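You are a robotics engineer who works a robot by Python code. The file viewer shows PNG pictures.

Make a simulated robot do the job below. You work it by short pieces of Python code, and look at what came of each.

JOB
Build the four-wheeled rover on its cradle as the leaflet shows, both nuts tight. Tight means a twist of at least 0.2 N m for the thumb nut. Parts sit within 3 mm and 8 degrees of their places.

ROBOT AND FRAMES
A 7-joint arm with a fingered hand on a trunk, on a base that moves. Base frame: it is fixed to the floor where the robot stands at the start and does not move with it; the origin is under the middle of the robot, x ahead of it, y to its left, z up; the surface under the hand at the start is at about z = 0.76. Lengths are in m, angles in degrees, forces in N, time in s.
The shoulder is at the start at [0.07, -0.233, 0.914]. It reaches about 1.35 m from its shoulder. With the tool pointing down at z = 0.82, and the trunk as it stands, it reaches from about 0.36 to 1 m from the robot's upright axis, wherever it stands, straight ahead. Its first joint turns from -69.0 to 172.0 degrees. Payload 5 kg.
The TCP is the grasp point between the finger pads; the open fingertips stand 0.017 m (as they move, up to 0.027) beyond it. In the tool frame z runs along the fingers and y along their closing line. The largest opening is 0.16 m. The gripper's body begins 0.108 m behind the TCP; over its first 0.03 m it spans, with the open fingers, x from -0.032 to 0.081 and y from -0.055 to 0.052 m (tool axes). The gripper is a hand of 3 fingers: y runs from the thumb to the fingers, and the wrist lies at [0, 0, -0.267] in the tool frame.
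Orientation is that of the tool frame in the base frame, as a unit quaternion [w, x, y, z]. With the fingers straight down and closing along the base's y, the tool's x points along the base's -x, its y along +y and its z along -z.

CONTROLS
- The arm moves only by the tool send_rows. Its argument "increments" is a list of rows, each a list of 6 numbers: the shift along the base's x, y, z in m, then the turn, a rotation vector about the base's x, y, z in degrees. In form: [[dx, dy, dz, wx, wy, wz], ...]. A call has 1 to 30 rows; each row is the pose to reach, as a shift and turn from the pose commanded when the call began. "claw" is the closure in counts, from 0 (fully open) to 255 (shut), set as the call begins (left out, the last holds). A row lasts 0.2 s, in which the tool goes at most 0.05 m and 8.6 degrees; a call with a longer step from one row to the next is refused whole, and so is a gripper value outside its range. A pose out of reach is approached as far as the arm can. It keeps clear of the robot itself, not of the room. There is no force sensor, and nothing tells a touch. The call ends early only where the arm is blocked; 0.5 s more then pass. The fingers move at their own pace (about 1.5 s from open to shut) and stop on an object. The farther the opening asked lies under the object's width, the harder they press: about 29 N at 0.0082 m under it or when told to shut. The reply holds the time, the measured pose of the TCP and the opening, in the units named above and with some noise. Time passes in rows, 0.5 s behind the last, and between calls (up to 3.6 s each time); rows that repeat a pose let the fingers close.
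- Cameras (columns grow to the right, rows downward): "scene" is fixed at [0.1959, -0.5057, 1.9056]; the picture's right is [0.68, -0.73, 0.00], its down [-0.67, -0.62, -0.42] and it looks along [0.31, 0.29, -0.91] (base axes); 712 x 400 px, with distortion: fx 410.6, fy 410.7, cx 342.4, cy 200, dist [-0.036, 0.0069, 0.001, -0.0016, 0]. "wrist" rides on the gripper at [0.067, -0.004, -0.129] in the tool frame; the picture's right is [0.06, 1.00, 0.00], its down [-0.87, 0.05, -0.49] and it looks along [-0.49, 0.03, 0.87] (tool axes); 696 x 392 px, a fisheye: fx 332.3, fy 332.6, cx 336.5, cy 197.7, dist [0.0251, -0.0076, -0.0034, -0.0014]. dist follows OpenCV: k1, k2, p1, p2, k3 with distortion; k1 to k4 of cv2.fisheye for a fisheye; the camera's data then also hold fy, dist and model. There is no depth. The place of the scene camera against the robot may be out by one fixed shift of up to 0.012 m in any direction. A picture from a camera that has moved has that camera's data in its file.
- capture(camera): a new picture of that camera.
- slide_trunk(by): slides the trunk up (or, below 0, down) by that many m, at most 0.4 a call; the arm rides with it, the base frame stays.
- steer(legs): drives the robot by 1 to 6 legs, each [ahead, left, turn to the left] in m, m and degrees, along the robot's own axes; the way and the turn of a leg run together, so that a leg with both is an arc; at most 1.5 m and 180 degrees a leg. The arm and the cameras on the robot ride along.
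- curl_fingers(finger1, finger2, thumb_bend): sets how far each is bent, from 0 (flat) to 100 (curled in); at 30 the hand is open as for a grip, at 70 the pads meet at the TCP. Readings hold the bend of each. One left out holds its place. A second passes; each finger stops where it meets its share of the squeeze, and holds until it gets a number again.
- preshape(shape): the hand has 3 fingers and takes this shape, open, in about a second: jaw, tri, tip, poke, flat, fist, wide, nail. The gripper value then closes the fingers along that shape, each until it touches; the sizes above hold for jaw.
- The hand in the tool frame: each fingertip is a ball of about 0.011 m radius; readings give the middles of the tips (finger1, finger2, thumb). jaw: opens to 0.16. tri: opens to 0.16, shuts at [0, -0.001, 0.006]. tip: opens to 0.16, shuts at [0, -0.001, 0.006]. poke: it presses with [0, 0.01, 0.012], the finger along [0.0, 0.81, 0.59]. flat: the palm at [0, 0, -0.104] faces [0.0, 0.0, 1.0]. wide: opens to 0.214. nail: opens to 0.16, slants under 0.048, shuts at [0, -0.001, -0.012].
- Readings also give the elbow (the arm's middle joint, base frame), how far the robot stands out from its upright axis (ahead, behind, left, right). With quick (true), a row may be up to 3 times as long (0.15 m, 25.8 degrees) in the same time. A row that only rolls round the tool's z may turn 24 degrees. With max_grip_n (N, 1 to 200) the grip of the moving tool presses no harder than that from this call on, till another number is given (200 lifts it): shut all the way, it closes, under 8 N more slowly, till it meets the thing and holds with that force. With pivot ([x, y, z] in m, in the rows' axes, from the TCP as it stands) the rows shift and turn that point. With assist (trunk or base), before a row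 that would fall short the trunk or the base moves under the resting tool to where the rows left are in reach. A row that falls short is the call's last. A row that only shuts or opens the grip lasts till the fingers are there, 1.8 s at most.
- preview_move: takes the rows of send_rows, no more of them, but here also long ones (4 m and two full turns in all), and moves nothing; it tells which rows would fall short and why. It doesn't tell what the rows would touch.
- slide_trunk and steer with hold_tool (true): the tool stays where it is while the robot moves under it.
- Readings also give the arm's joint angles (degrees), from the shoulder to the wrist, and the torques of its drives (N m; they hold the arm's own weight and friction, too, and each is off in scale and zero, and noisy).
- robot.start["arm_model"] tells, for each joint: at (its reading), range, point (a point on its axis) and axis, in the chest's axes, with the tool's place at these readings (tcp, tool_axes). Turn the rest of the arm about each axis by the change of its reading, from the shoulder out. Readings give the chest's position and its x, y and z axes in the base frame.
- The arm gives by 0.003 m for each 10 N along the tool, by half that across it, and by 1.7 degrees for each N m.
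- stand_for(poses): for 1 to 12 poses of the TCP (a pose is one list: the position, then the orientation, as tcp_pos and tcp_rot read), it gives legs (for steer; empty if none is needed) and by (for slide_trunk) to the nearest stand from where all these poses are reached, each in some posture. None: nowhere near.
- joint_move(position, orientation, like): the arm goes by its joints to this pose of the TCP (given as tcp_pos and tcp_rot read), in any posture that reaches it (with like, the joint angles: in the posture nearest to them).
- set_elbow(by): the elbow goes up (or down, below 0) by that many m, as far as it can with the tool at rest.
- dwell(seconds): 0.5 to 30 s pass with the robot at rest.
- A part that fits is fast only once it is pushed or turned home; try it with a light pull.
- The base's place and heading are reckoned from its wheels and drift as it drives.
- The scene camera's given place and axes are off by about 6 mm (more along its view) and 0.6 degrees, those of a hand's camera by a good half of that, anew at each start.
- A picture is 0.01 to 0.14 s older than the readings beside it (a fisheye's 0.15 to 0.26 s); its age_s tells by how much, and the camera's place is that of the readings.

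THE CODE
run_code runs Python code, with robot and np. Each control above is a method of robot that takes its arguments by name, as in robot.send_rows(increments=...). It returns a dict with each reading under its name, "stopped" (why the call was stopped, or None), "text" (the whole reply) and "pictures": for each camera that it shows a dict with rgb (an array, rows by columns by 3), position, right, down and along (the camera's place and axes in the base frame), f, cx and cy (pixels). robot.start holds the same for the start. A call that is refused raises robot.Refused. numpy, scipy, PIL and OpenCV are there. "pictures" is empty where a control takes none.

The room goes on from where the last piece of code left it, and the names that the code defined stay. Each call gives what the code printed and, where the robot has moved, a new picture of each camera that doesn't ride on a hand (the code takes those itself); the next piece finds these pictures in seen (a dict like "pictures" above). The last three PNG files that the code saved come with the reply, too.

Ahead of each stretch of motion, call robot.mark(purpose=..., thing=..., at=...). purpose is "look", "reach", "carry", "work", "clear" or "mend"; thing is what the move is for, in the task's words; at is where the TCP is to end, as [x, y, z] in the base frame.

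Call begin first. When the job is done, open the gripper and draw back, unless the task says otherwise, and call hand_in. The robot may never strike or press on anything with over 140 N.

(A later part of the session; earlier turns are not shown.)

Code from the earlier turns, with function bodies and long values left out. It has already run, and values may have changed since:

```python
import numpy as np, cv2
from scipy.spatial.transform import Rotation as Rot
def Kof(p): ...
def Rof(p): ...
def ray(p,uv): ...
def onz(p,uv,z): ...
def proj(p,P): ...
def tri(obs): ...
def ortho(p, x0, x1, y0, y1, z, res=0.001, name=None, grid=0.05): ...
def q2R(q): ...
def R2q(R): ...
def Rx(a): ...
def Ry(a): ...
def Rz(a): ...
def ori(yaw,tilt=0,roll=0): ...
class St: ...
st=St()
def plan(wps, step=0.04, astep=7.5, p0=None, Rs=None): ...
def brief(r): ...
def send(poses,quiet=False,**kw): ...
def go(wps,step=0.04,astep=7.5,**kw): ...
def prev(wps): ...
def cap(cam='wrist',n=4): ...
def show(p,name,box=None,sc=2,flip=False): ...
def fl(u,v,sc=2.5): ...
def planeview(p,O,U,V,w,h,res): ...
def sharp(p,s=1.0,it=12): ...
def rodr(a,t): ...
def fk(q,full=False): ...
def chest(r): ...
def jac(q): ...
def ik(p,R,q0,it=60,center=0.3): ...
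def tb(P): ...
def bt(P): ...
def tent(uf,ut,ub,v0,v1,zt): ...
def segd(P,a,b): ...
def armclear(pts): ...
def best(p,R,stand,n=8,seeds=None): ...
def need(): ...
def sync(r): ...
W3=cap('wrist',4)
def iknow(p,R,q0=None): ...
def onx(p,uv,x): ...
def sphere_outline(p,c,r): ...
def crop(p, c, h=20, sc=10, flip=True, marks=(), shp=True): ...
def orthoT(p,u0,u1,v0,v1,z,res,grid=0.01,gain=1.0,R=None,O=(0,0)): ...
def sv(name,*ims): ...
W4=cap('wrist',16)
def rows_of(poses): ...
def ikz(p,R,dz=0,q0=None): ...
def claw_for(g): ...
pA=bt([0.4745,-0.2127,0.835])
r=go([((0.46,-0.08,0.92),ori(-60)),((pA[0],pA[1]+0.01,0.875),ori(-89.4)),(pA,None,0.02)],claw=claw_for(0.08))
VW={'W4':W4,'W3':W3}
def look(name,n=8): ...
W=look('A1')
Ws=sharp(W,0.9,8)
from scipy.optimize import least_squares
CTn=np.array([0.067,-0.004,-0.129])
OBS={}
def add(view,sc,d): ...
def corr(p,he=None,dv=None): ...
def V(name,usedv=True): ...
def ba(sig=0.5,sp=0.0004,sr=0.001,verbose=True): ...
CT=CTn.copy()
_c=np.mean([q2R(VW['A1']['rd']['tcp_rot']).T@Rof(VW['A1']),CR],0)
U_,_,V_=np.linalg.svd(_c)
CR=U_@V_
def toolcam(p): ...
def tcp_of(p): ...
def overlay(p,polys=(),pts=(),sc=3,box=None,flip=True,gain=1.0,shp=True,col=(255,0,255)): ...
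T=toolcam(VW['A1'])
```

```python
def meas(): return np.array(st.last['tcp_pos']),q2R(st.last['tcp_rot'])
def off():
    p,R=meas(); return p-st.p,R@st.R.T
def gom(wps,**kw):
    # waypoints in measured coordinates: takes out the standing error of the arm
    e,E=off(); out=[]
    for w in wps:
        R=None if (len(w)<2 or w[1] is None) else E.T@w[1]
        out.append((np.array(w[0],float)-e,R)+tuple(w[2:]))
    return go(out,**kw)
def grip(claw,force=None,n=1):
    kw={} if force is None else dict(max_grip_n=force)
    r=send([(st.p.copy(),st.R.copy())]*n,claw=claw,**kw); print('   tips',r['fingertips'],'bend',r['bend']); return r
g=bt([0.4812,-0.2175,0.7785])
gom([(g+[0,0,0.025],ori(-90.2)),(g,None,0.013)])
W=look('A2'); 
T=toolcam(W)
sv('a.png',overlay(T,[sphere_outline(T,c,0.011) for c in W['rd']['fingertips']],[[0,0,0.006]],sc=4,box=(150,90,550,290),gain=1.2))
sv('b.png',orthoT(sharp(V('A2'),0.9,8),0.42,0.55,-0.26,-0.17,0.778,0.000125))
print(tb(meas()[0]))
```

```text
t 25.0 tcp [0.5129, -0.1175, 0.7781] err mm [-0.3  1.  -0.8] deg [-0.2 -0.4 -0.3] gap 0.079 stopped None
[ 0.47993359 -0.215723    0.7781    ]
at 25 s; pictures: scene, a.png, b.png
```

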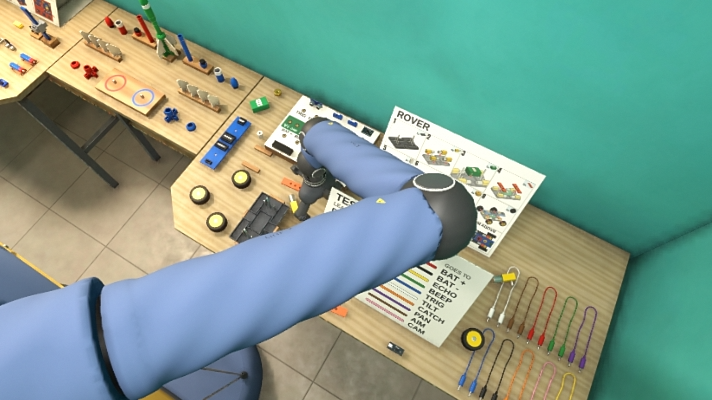

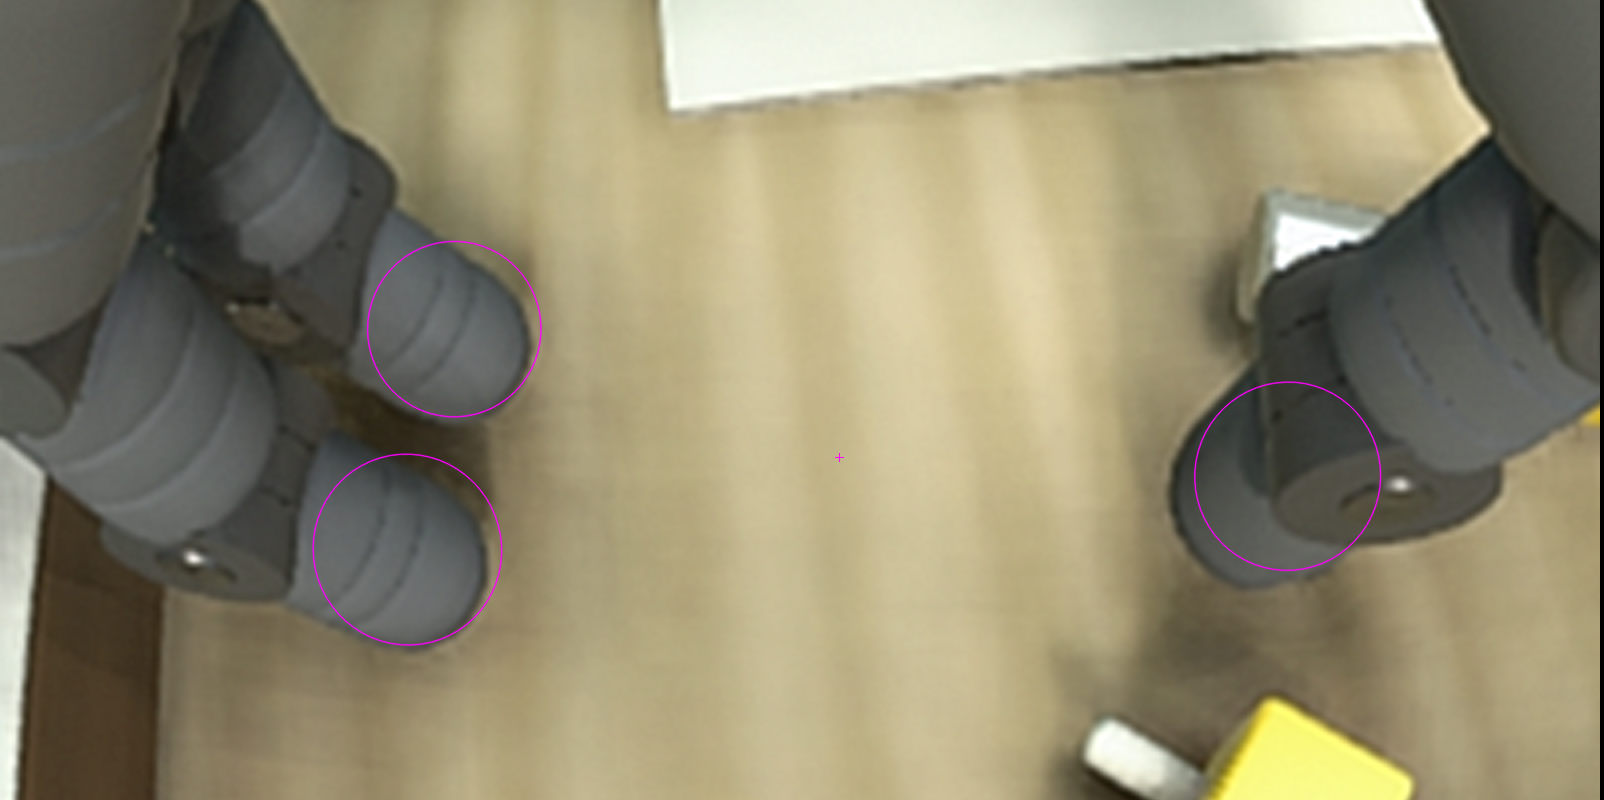

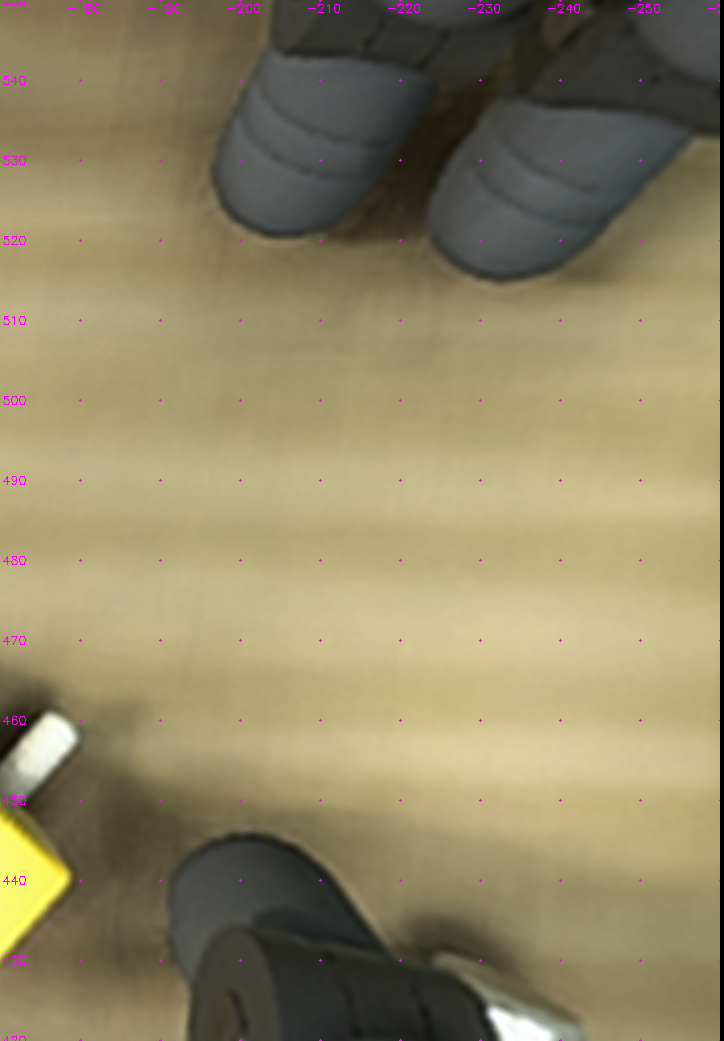

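```python
print(st.last['text'])
W=look('A2b'); show(sharp(W,0.9,8),'w.png',flip=True,sc=2.2)
S2=cap('scene',8); show(sharp(S2,0.6,5),'s.png',box=(220,140,360,280),sc=8)
for l in st.log[-2:]: print(l['joint angles'],l['cp'],l['tcp_pos'])
print(g, np.round(rows_of([(st.p,st.R)]),4))
```

```text
clock: 25.0
tcp_pos: [0.5129, -0.1175, 0.7781]
tcp_rot: [0.005, 0.709, 0.706, -0.002]
finger_gap: 0.079
shape: tip
bend: [50.0, 50.0, 50.0]
fingertips: [[0.0152, 0.0489, 0.006], [-0.0148, 0.0495, 0.0062], [0.0002, -0.0525, 0.005]]
joint angles: [74.8, 36.5, -117.6, 94.0, -54.5, -15.2, 159.2]
joint torques: [43.65, 1.82, 16.68, 5.68, -0.42, -0.5, 0.6]
elbow: [0.4274, -0.4513, 1.3937]
joints allow a turn about the tool's z of: [20.0, -340.0]
trunk travel left (down, up): [-0.924, 0.016]
robot x, y, heading: [-0.1992, -0.0421, 12.8]
stands out: [0.772, 0.28, 0.28, 0.645]
chest position: [-0.1892, -0.0456, 1.5311]
chest axes: [[0.9743, 0.2252, -0.0046], [-0.2251, 0.9743, 0.004], [0.0054, -0.0028, 1.0]]
[78.4, 38.7, -116.6, 99.6, -57.5, -14.8, 161.6] [ 0.5069794  -0.11560029  0.835     ] [0.5083, -0.1161, 0.8346]
[74.8, 36.5, -117.6, 94.0, -54.5, -15.2, 159.2] [ 0.51316946 -0.1184947   0.7789    ] [0.5129, -0.1175, 0.7781]
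[ 0.51449006 -0.1189944   0.7785    ] [[0. 0. 0. 0. 0. 0.]]
at 25 s; pictures: w.png, s.png
```

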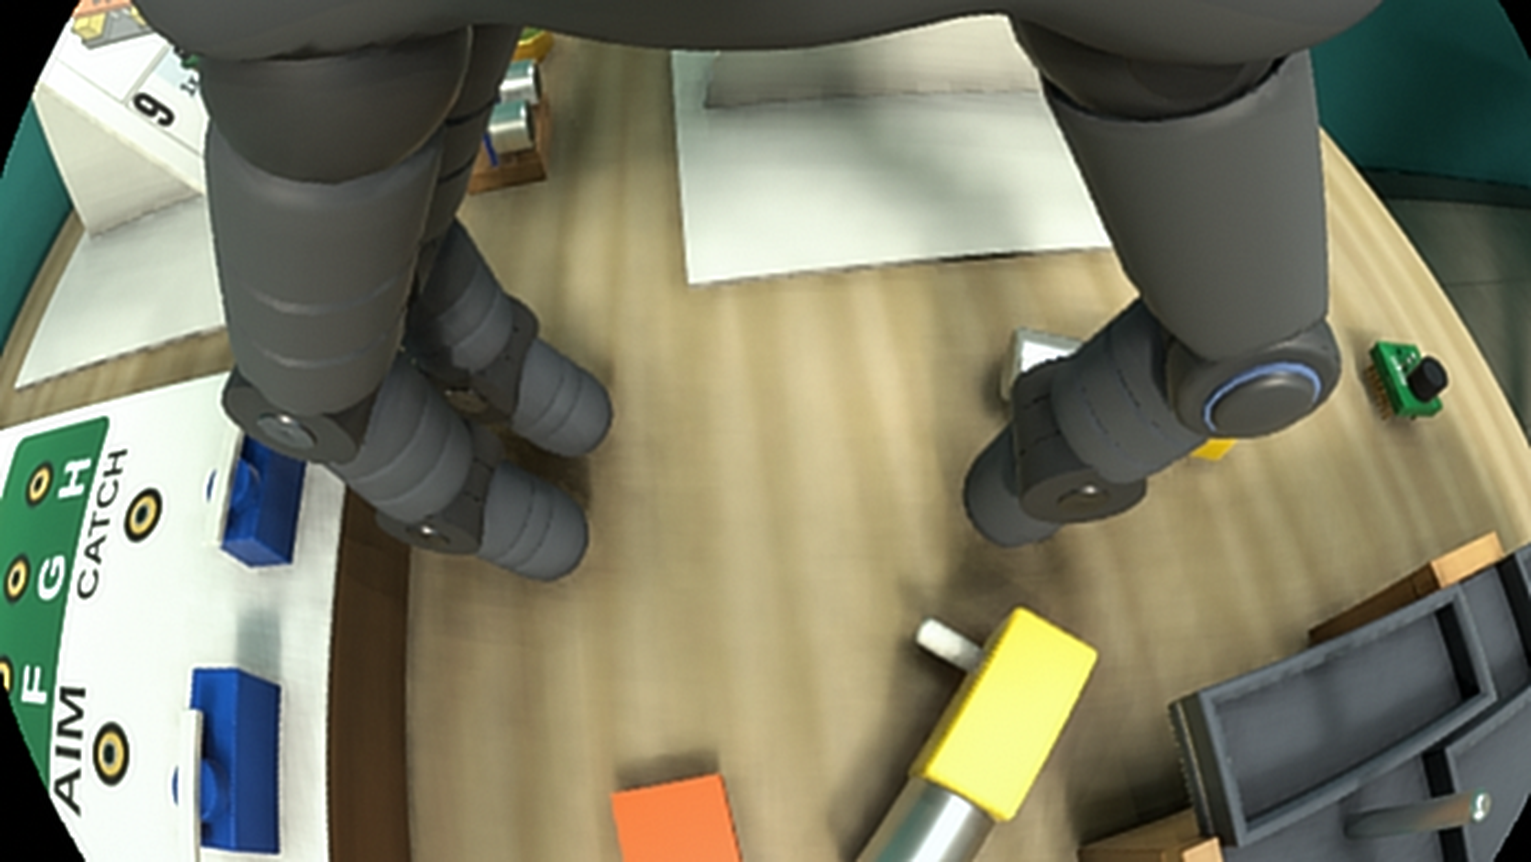

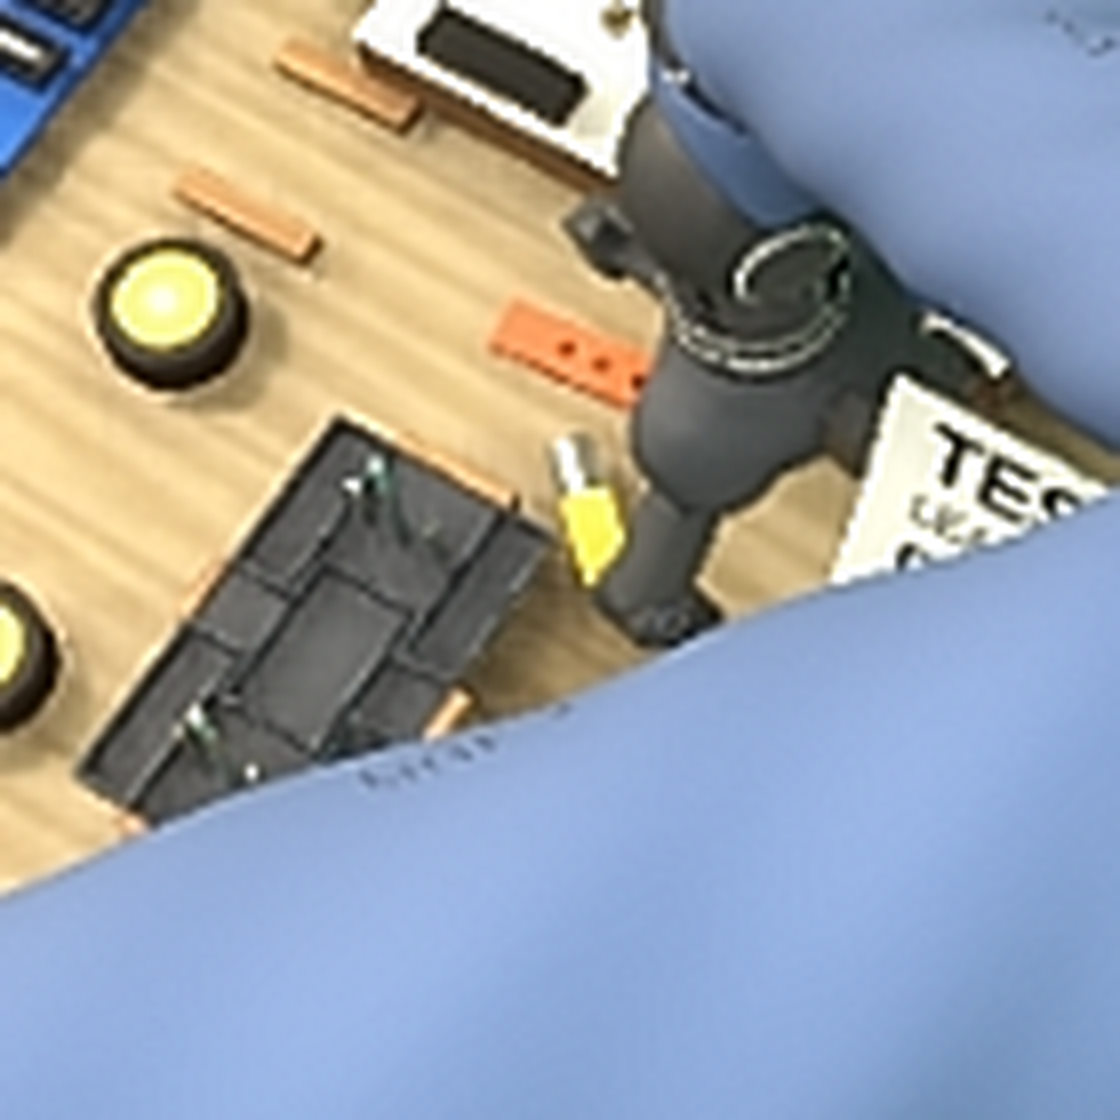

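```python
a=VW['A2'];b=VW['A2b']
print(a['position'],b['position'],a['age_s'],b['age_s'],np.abs(a['rgb'].astype(int)-b['rgb']).mean())
ga=cv2.cvtColor(a['rgb'],cv2.COLOR_RGB2GRAY).astype(np.float32);gb=cv2.cvtColor(b['rgb'],cv2.COLOR_RGB2GRAY).astype(np.float32)
print(cv2.phaseCorrelate(ga[20:150,500:690],gb[20:150,500:690]),cv2.phaseCorrelate(ga[20:150,100:300],gb[20:150,100:300]))
add('A2b',2.2,dict(CATCH=(143,514),AIM=(110,754),H=(38,483),G=(17,577),cardBL=(688,285),barRF=(613,793),barRN=(721,774),buz=(1432,376),chFR=(1171,704),pinFR=(1481,805)))
ba(verbose=True)
sv('a.png',orthoT(sharp(V('A2b'),0.9,8),0.38,0.53,-0.26,-0.11,0.778,0.00015))
```

```text
[ 0.5095 -0.0504  0.9065] [ 0.5095 -0.0504  0.9065] 0.252 0.252 0.988091572836031
((-0.003572777830470386, 0.5009795411333187), 1.0008368488447166) ((0.010361922158509174, 0.512031752446461), 0.987361250700774)
he tool mm [ 2.03 -2.05 -1.29] deg(cam) [-0.8   0.15  0.02] sd [1.05 1.75 2.37] [0.12 0.19 0.16]
A1 12 rms 0.26 dv [ 0.2 -0.2 -0.9] [-0.02  0.04 -0.01]
A2b 10 rms 0.26 dv [-0.3  0.3  0.7] [ 0.01 -0.03  0.01]
W3 12 rms 0.39 dv [-0.1 -0.   0.2] [ 0.02 -0.01  0.03]
W4 14 rms 0.3 dv [ 0.1 -0.1  0. ] [-0.    0.   -0.02]
CATCH [ 630.7 -212.9  791.6] {'W4': [-0.4, -0.0], 'A1': [-0.1, -0.2], 'W3': [0.0, 0.1], 'A2b': [0.1, 0.0]}
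AIM [ 629.1 -156.6  792.2] {'W4': [-0.6, -0.1], 'A1': [0.0, 0.0], 'W3': [-0.0, -0.0], 'A2b': [0.1, -0.2]}
BEEP [ 628.  -100.2  792.5] {'W4': [-0.2, -0.2], 'W3': [0.2, 0.4]}
H [ 684.3 -225.6  792.7] {'W4': [0.0, 0.3], 'A1': [-0.1, -0.2], 'W3': [-0.0, 0.1], 'A2b': [-0.1, 0.1]}
G [ 683.  -197.6  792.9] {'W4': [0.1, -0.2], 'A1': [-0.4, 0.3], 'W3': [-0.2, 0.1], 'A2b': [0.4, -0.2]}
F [ 683.1 -169.4  792.6] {'W4': [-0.1, 0.3], 'A1': [-0.3, -0.0], 'W3': [0.1, 0.4]}
E [ 681.1 -141.9  793.4] {'W4': [-0.3, 0.0], 'A1': [-0.1, -0.1], 'W3': [0.1, 0.2]}
cardBL [ 498.  -285.3  756.5] {'W4': [0.2, -0.5], 'A1': [0.2, -0.4], 'A2b': [-0.0, 0.5]}
barRN [ 501.2 -157.4  757.5] {'W4': [0.2, -0.2], 'A1': [-0.1, 0.6], 'W3': [0.9, -0.6], 'A2b': [0.4, -0.2]}
barRF [ 523.2 -155.6  757.3] {'W4': [0.6, -0.0], 'A1': [0.0, 0.1], 'W3': [-0.4, 0.7], 'A2b': [-0.2, 0.1]}
buz [ 282.  -215.5  772.8] {'W4': [-0.6, 0.3], 'A1': [-0.4, 0.2], 'A2b': [0.1, -0.7]}
chFR [ 426.5 -151.4  799. ] {'W4': [0.6, 0.1], 'A1': [0.6, -0.1], 'W3': [-0.5, -0.9], 'A2b': [-0.4, 0.2]}
studF [ 394.1 -102.8  862.1] {'W4': [0.1, 0.1], 'W3': [-0.1, -0.4]}
pinFR [ 394.8 -118.9  828.7] {'W4': [-0.0, 0.0], 'A1': [0.2, -0.1], 'W3': [0.4, -0.1], 'A2b': [-0.0, 0.1]}
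at 25 s; pictures: a.png
```

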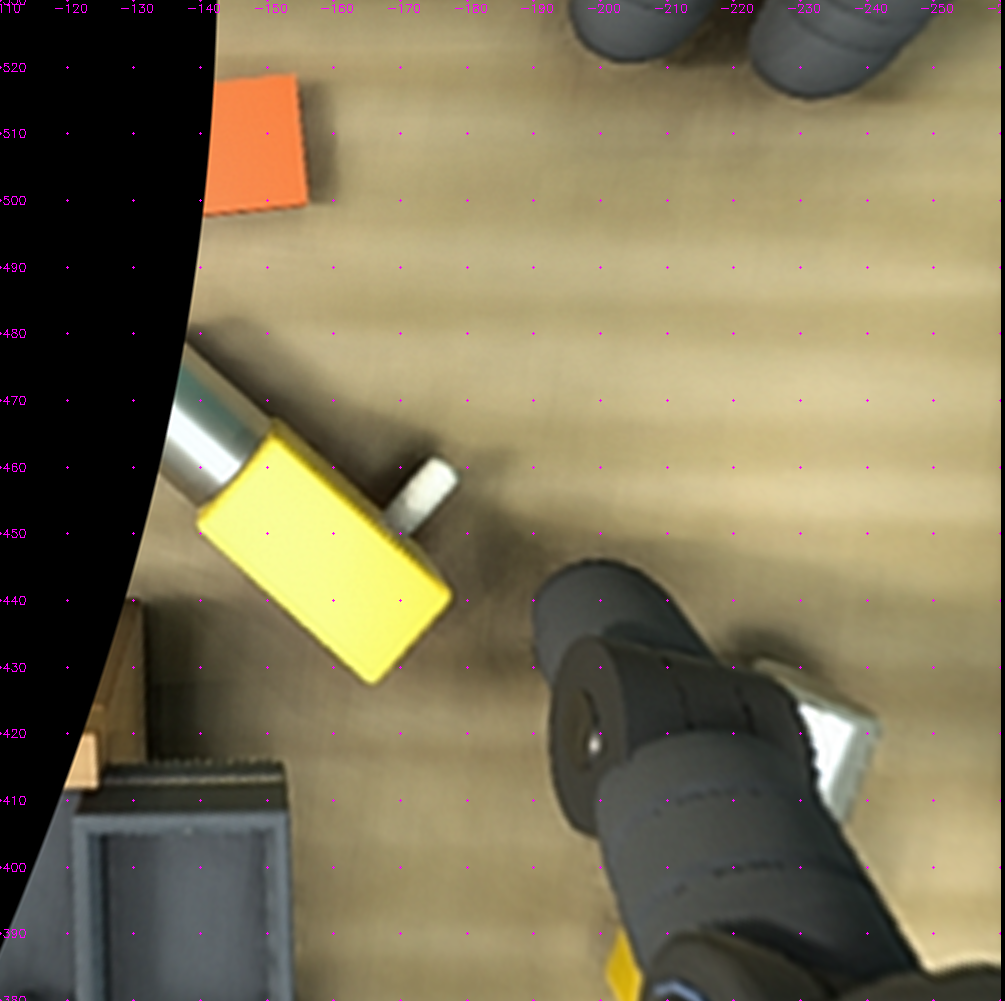

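```python
def rest(s=0.5):
    r=robot.dwell(seconds=s); st.last=r; return r
brief(rest())
W=look('A2c')
def shift(a,b,box):
    ga=cv2.cvtColor(a['rgb'],cv2.COLOR_RGB2GRAY).astype(np.float32)[box[1]:box[3],box[0]:box[2]];gb=cv2.cvtColor(b['rgb'],cv2.COLOR_RGB2GRAY).astype(np.float32)[box[1]:box[3],box[0]:box[2]]
    M=np.eye(2,3,dtype=np.float32); c,M=cv2.findTransformECC(ga,gb,M,cv2.MOTION_TRANSLATION); return np.round(M[:,2],2),round(c,3)
for box in [(20,10,160,120),(530,10,680,120),(170,10,300,110),(330,240,420,360)]: print(shift(VW['A2b'],W,box))
print(W['position'],VW['A2b']['position'],W['age_s'])
```

```text
t 25.5 tcp [0.5126, -0.1176, 0.778] err mm [-0.6  0.9 -0.9] deg [-0.2 -0.3 -0.3] gap 0.0793 stopped None
(array([-0.15, -1.31], dtype=float32), 0.991)
(array([ 0.55, -0.42], dtype=float32), 0.994)
(array([-9.45, -9.68], dtype=float32), 0.977)
(array([ 0.34, -0.02], dtype=float32), 0.995)
[ 0.509  -0.0507  0.9065] [ 0.5095 -0.0504  0.9065] 0.23
at 26 s; pictures: scene
```

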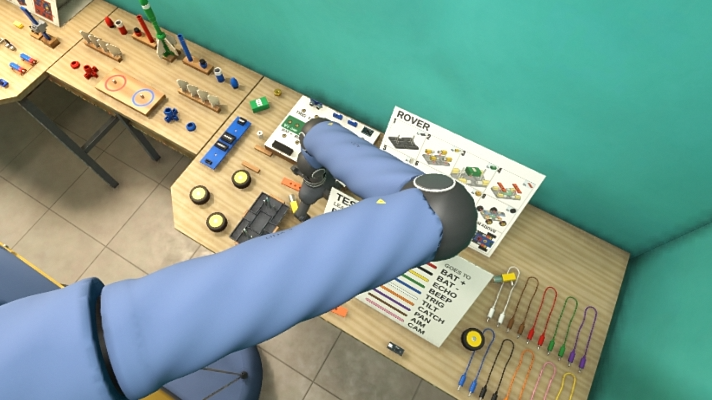

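```python
W=look('A2d'); 
for box in [(20,10,160,120),(170,10,300,110)]: print(shift(VW['A2c'],W,box))
show(sharp(W,0.9,8),'w.png',flip=True,sc=2.2)
sv('a.png',orthoT(sharp(V('A2d'),0.9,8),0.38,0.53,-0.26,-0.11,0.776,0.00015))
S2=cap('scene',8); sv('s.png',orthoT(sharp(S2,0.6,5),0.3,0.6,-0.3,0.0,0.776,0.0004,0.05))
```

```text
(array([-0., -0.], dtype=float32), 1.0)
(array([0., 0.], dtype=float32), 1.0)
at 26 s; pictures: w.png, a.png, s.png
```

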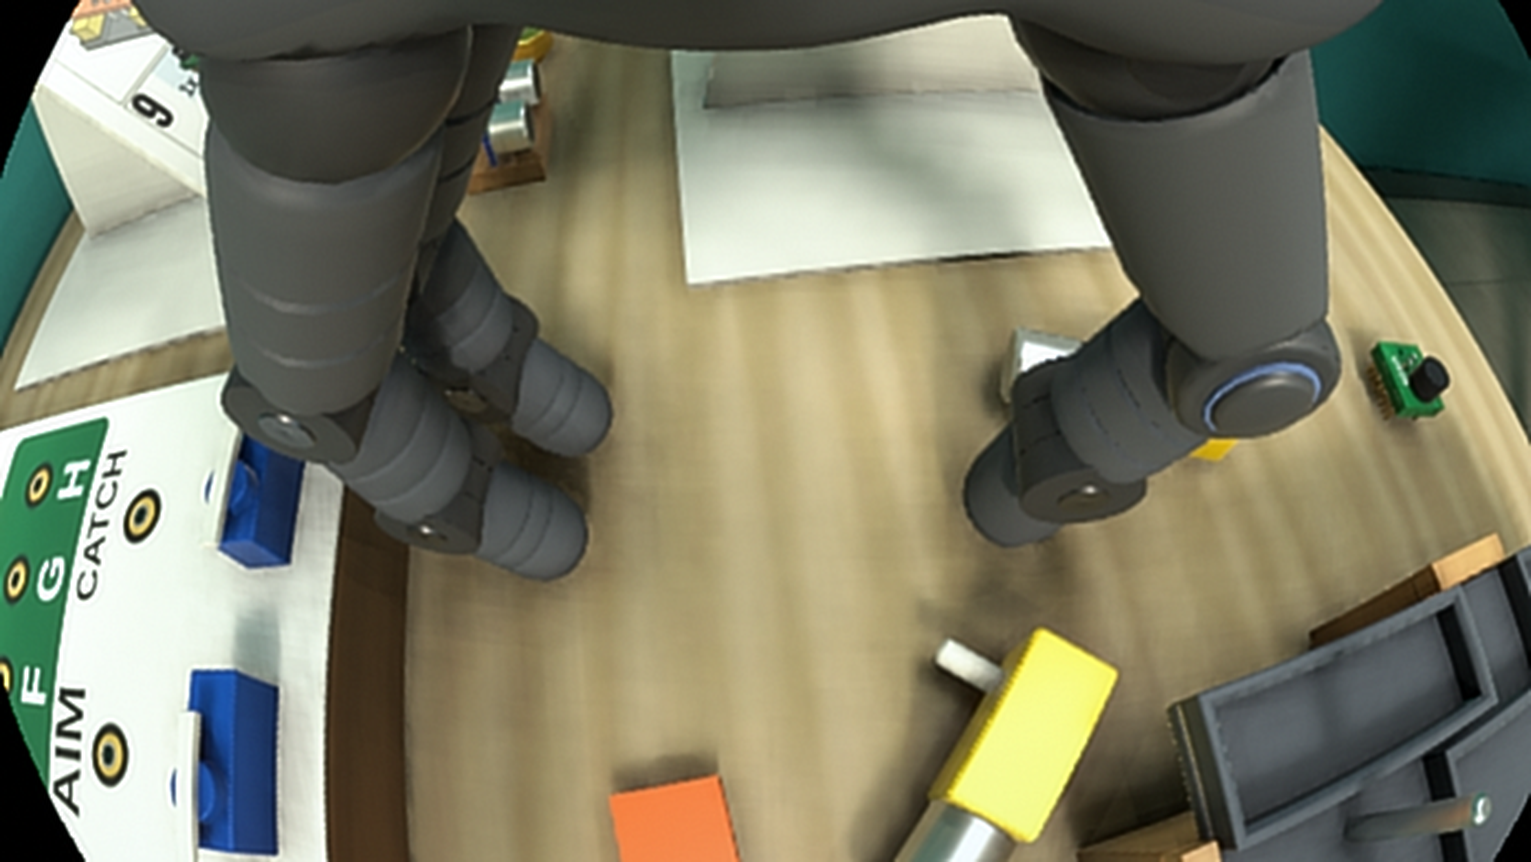

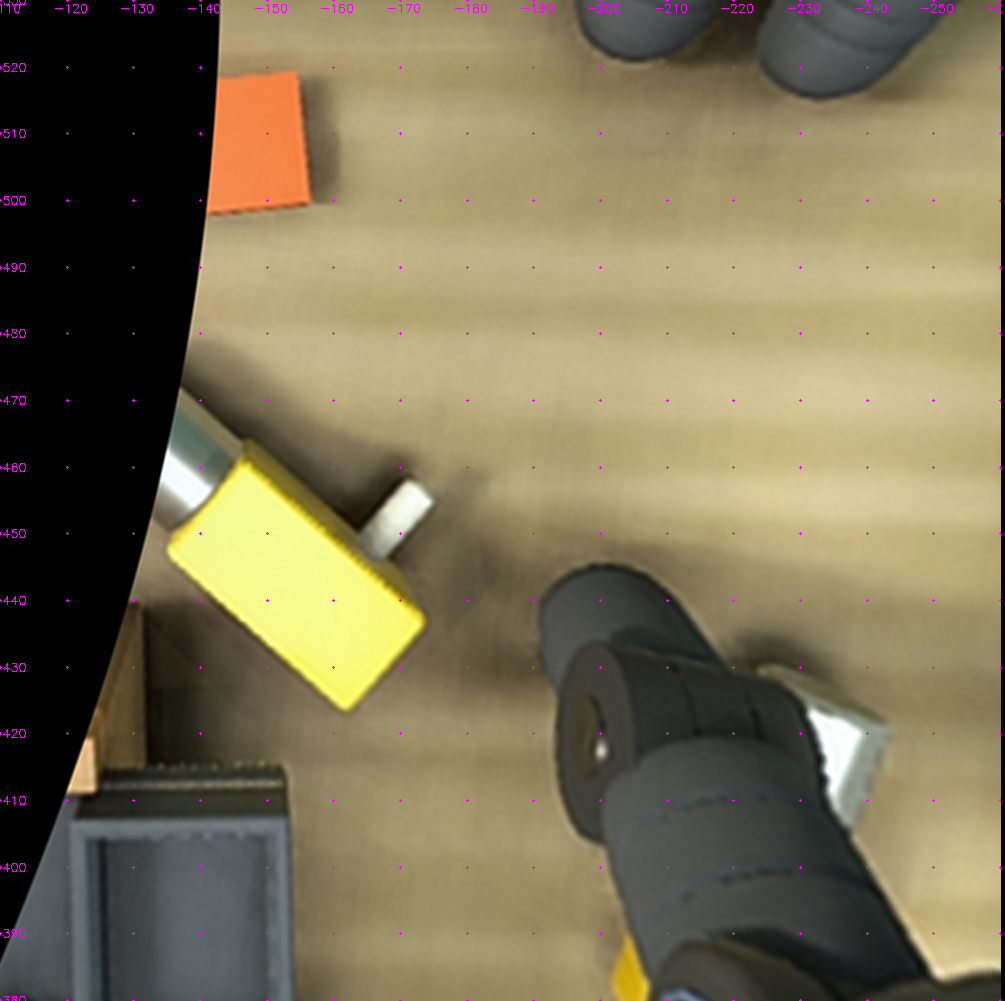

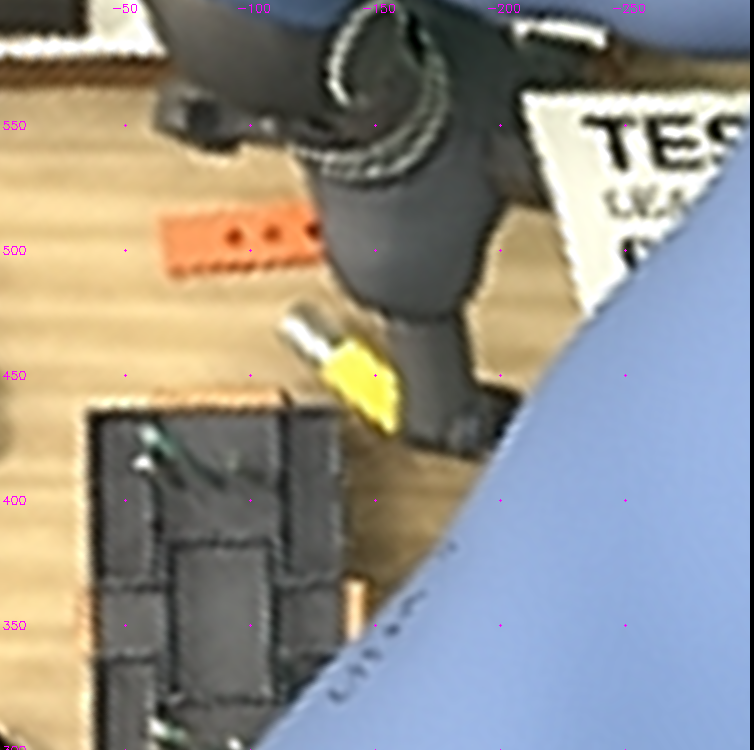

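```python
OBS={n:{v:uv for v,uv in d.items()} for n,d in OBS.items()}
g=bt([0.4500,-0.1455,0.7765])
robot.mark(purpose='mend',thing='first motor (it slid away; grip it anew)',at=[float(x) for x in g])
p0=meas()[0]
gom([(p0+[0,0,0.045],None,0.025),(g+[0,0,0.048],ori(-30.3)),(g+[0,0,0.04],None,0.008)],claw=claw_for(0.088))
brief(rest())
W=look('A3'); show(sharp(W,0.9,8),'w.png',flip=True,sc=2.2); print(W['rd']['fingertips'])
def toolview(p,z,x=(-0.04,0.04),y=(-0.07,0.07),res=0.000125,gain=1.0,grid=0.01,tp=None):
    # top view on the plane z in the hand's heading: up = away from the camera, left = finger side; origin under the TCP
    t,R=tcp_of(p) if tp is None else tp
    yaw=np.degrees(np.arctan2(-R[0,1],R[1,1]))
    print('tcp',np.round(t,4),'yaw',round(yaw,2))
    return orthoT(sharp(p,0.9,8),x[0],x[1],y[0],y[1],z,res,grid,gain,R=Rz(yaw),O=t[:2])
sv('a.png',toolview(V('A3'),0.776))
```

```text
t 28.2 tcp [0.4707, -0.0557, 0.8176] err mm [ 0.3 -0.3  0.2] deg [ 0.1  0.1 -0.3] gap 0.0868 stopped None
t 28.7 tcp [0.4706, -0.0555, 0.8177] err mm [ 0.2 -0.1  0.3] deg [ 0.1 -0.  -0.4] gap 0.0868 stopped None
[[0.015, 0.0554, 0.0067], [-0.0149, 0.054, 0.0058], [0.0002, -0.0547, 0.0056]]
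tcp [ 0.4696 -0.0549  0.816 ] yaw -30.27
at 29 s; pictures: scene, w.png, a.png
```

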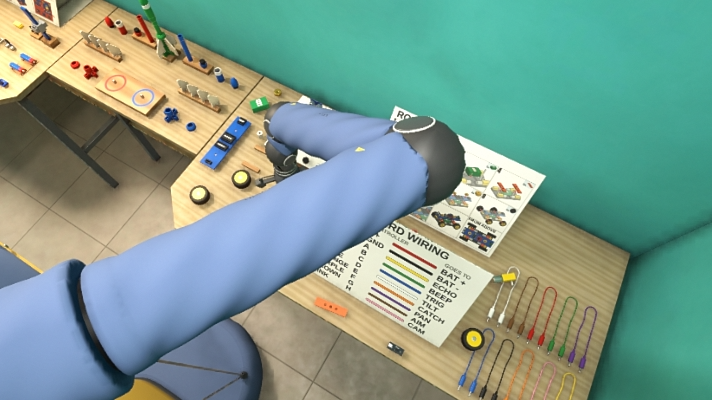

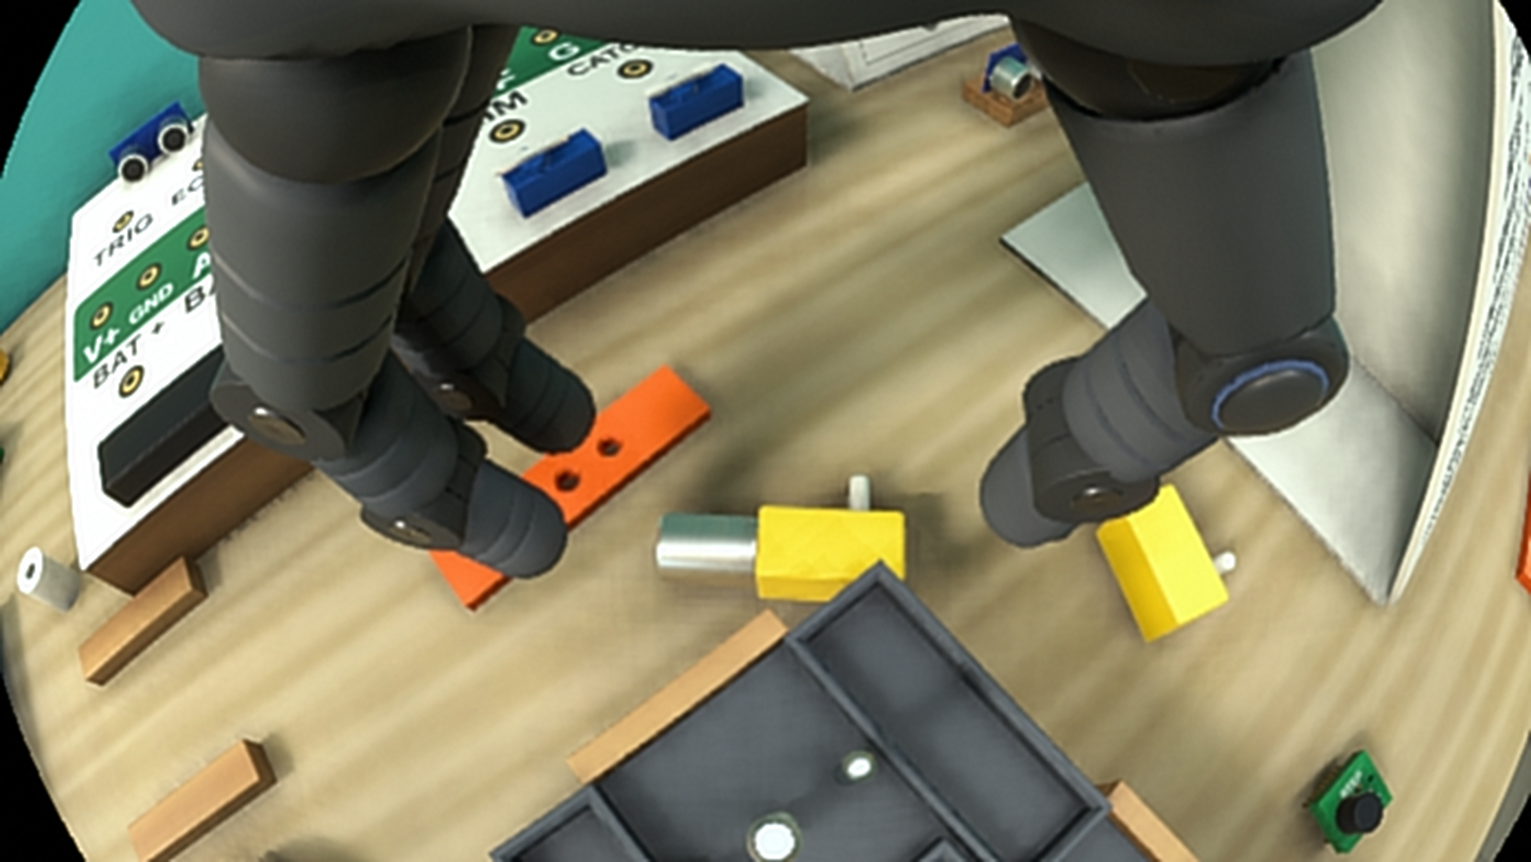

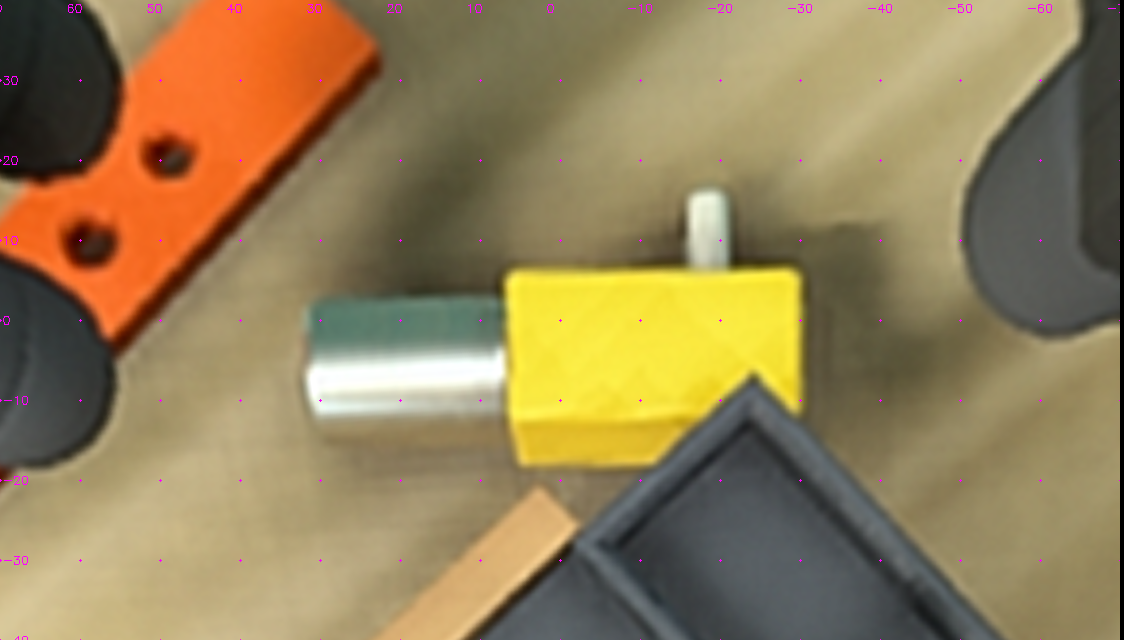

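```python
for k,p in VW.items():
    if 'rd' in p:
        rd=p['rd'];Rt=q2R(rd['tcp_rot']);print(k,np.round(1000*Rt.T@(p['position']-rd['tcp_pos']),1),np.round(np.degrees(Rot.from_matrix(Rt.T@Rof(p)@CR.T).as_rotvec()),2))
def track(src,dst,n,X=None,h=0.007,res=0.00025,normal=None):
    # refine the pixel of point n in view dst by matching a patch on a level plane against view src
    X=st.X[n] if X is None else X
    def patch(p,c):
        a=np.arange(-h,h+1e-9,res);A,B=np.meshgrid(a,a)
        uv=proj(p,np.c_[c[0]+A.ravel(),c[1]+B.ravel(),np.full(A.size,c[2])]).astype(np.float32)
        return cv2.remap(p['rgb'],uv[:,0].reshape(A.shape),uv[:,1].reshape(A.shape),cv2.INTER_CUBIC).astype(np.float32).mean(2)
    ps,pd=V(src),V(dst); c0=onz(ps,OBS[n][src],X[2])
    a=patch(ps,c0);b=patch(pd,X);M=np.eye(2,3,dtype=np.float32)
    c,M=cv2.findTransformECC(a,b,M,cv2.MOTION_TRANSLATION,(3,50,1e-5),None,5)
    return proj(pd,X+[M[0,2]*res,M[1,2]*res,0]),c
for n in OBS:
    if 'A2b' in OBS[n]: OBS[n].pop('A2b')
add('A2d',2.2,dict(CATCH=(141.5,515.5),AIM=(109,755),H=(37,485),G=(15.5,579),cardBL=(687.5,285.5),barRF=(610,796),barRN=(718,776),buz=(1433,377),chFR=(1171,706),pinFR=(1481,808)))
add('A3',2.2,dict(CATCH=(634,69),AIM=(507,130),G=(545,37),cardBL=(1001,238),barRN=(711,408),barRF=(666,365),buz=(1363,815),chFR=(881,562),pinFR=(858,767),studF=(773,842)))
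ba(sp=0.0006)
sv('a.png',toolview(V('A3'),0.776),toolview(V('A2d'),0.776,tp=tcp_of(V('A3')),y=(-0.04,0.04)))
```

```text
A1 [  67.    -4.6 -129.3] [-0.07 -0.02 -0.03]
A2 [  65.8   -3.1 -129.1] [ 0.12  0.29 -0.08]
A2b [  65.8   -3.1 -129.1] [ 0.12  0.29 -0.08]
A2c [  65.8   -3.5 -129.1] [-0.02  0.25 -0.11]
A2d [  65.8   -3.5 -129.1] [-0.02  0.25 -0.11]
A3 [  67.7   -3.9 -127.5] [ 0.1   0.19 -0.11]
he tool mm [ 1.51 -2.96 -1.72] deg(cam) [-0.79  0.29 -0.04] sd [0.9  1.64 2.4 ] [0.1  0.16 0.17]
A1 12 rms 0.24 dv [ 0.1  0.  -1. ] [-0.    0.04  0.  ]
A2d 10 rms 0.27 dv [-0.3  0.4  0.6] [ 0.   -0.02  0.01]
A3 10 rms 1.03 dv [ 0.7 -0.5  0.3] [-0.01 -0.04 -0.  ]
W3 12 rms 0.43 dv [-0.3  0.   0.2] [0.02 0.01 0.03]
W4 14 rms 0.33 dv [-0.2 -0.  -0.1] [-0.    0.02 -0.02]
CATCH [ 630.3 -212.5  792. ] {'W4': [-0.4, -0.1], 'A1': [0.0, -0.3], 'W3': [-0.0, 0.0], 'A2d': [0.1, -0.2], 'A3': [-0.3, 0.3]}
AIM [ 628.3 -156.3  792.8] {'W4': [-0.6, -0.2], 'A1': [0.1, 0.1], 'W3': [-0.0, -0.2], 'A2d': [0.2, -0.2], 'A3': [0.0, -0.0]}
BEEP [ 627.2 -100.   793.4] {'W4': [-0.2, -0.2], 'W3': [0.2, 0.3]}
H [ 683.9 -225.1  793.2] {'W4': [0.0, 0.3], 'A1': [-0.0, -0.3], 'W3': [-0.0, 0.0], 'A2d': [-0.2, 0.2]}
G [ 682.9 -197.1  793.2] {'W4': [0.2, -0.2], 'A1': [-0.2, 0.1], 'W3': [-0.2, 0.1], 'A2d': [0.1, -0.3], 'A3': [-0.2, 0.5]}
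F [ 682.5 -168.9  793.1] {'W4': [-0.1, 0.3], 'A1': [-0.3, -0.0], 'W3': [0.1, 0.3]}
E [ 680.5 -141.4  794. ] {'W4': [-0.2, -0.0], 'A1': [-0.0, -0.1], 'W3': [0.0, 0.1]}
cardBL [ 497.4 -285.   757.1] {'W4': [0.0, -0.8], 'A1': [-0.1, -0.4], 'A2d': [0.1, 0.3], 'A3': [0.0, 0.3]}
barRN [ 500.4 -157.4  759.7] {'W4': [0.1, 0.3], 'A1': [0.0, 0.7], 'W3': [1.2, -0.4], 'A2d': [0.2, -0.0], 'A3': [0.2, -0.5]}
barRF [ 522.2 -155.3  759.6] {'W4': [0.7, 0.4], 'A1': [0.2, -0.1], 'W3': [0.1, 0.8], 'A2d': [-0.2, 0.4], 'A3': [-0.1, -0.4]}
buz [ 282.  -215.6  773.5] {'W4': [-0.4, 0.3], 'A1': [-0.5, 0.1], 'A2d': [0.2, -0.6], 'A3': [-0.1, 0.1]}
chFR [ 425.6 -151.7  799.8] {'W4': [0.3, -0.4], 'A1': [0.2, 0.3], 'W3': [-0.5, -1.1], 'A2d': [-0.3, 0.5], 'A3': [4.4, 0.1]}
studF [ 393.8 -103.   862.8] {'W4': [0.3, 0.1], 'W3': [-0.3, -0.2], 'A3': [-0.1, 0.0]}
pinFR [ 394.3 -119.2  829.6] {'W4': [-0.1, -0.1], 'A1': [0.2, -0.2], 'W3': [0.3, -0.1], 'A2d': [-0.1, -0.3], 'A3': [-0.5, 0.2]}
tcp [ 0.4703 -0.0554  0.8164] yaw -30.27
tcp [ 0.4703 -0.0554  0.8164] yaw -30.27
at 29 s; pictures: a.png
```

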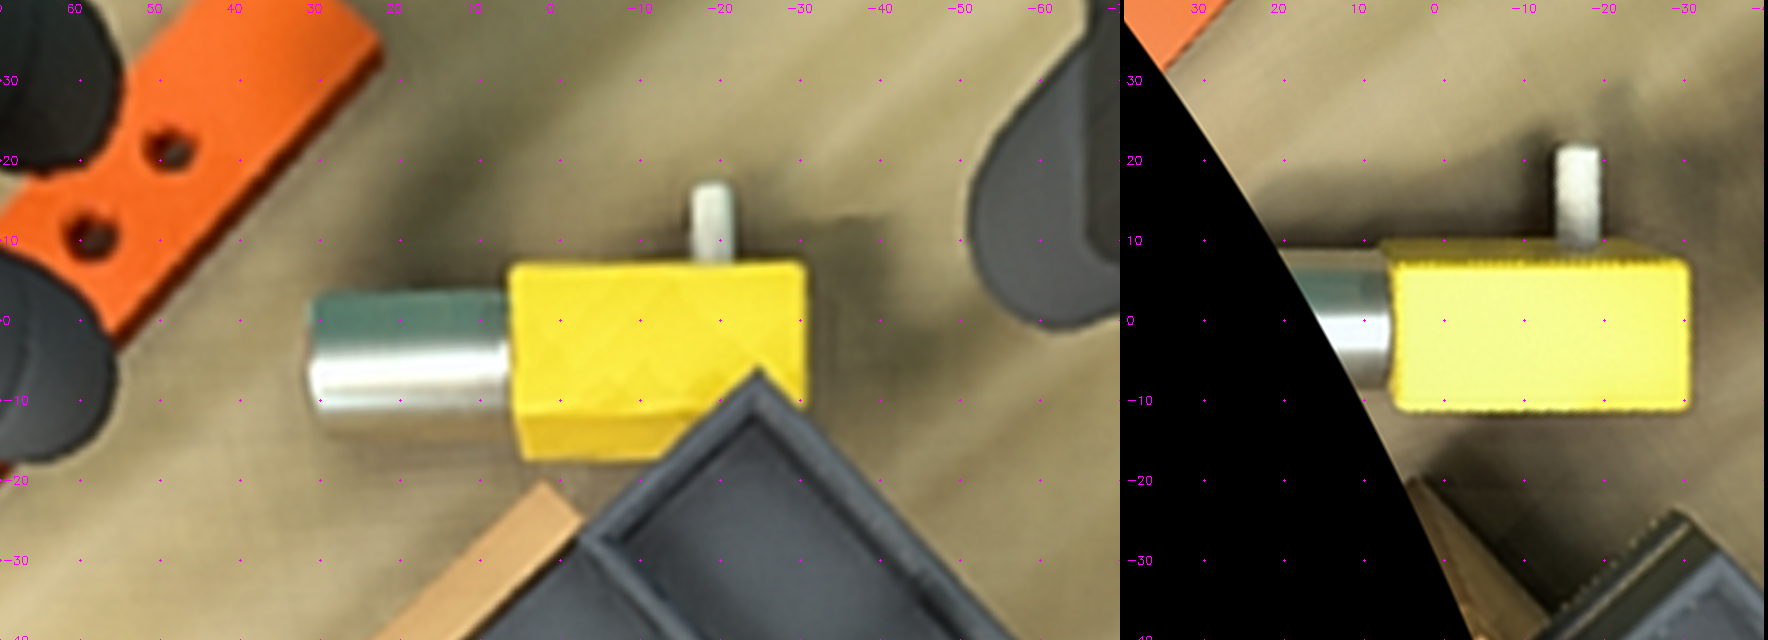

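```python
for v in ('A1','A2d','W3'): OBS['chFR'].pop(v,None)
def hd(yaw,a,b,z=0): return Rz(yaw)@np.array([a,b,z])
p0=meas()[0]; g=p0+hd(-30.3,-0.002,0); g[2]=0.7765
gom([((g[0],g[1],0.81),None,0.008),(g,None,0.009)])
W=look('A4',4)
grip(255,force=12)
W=look('A5',4)
T=toolcam(W)
sv('a.png',overlay(toolcam(VW['A4']),sc=3,box=(150,90,550,290)))
sv('b.png',overlay(T,[sphere_outline(T,c,0.011) for c in W['rd']['fingertips']],[[0,0,0.006]],sc=3,box=(150,90,550,290),gain=1.2))
```

```text
t 30.1 tcp [0.4704, -0.0549, 0.7807] err mm [ 1.8 -0.5  4.5] deg [ 1.  -1.1 -0.5] gap 0.0858 stopped None
t 31.8 tcp [0.4707, -0.0546, 0.7803] err mm [ 2.1 -0.2  4.1] deg [ 1.4 -1.1 -0.4] gap 0.0531 stopped None
   tips [[0.0155, 0.0348, 0.0055], [-0.0156, 0.0527, 0.0048], [-0.0008, -0.0337, 0.0056]] bend [58.0, 49.0, 59.0]
at 32 s; pictures: scene, a.png, b.png
```

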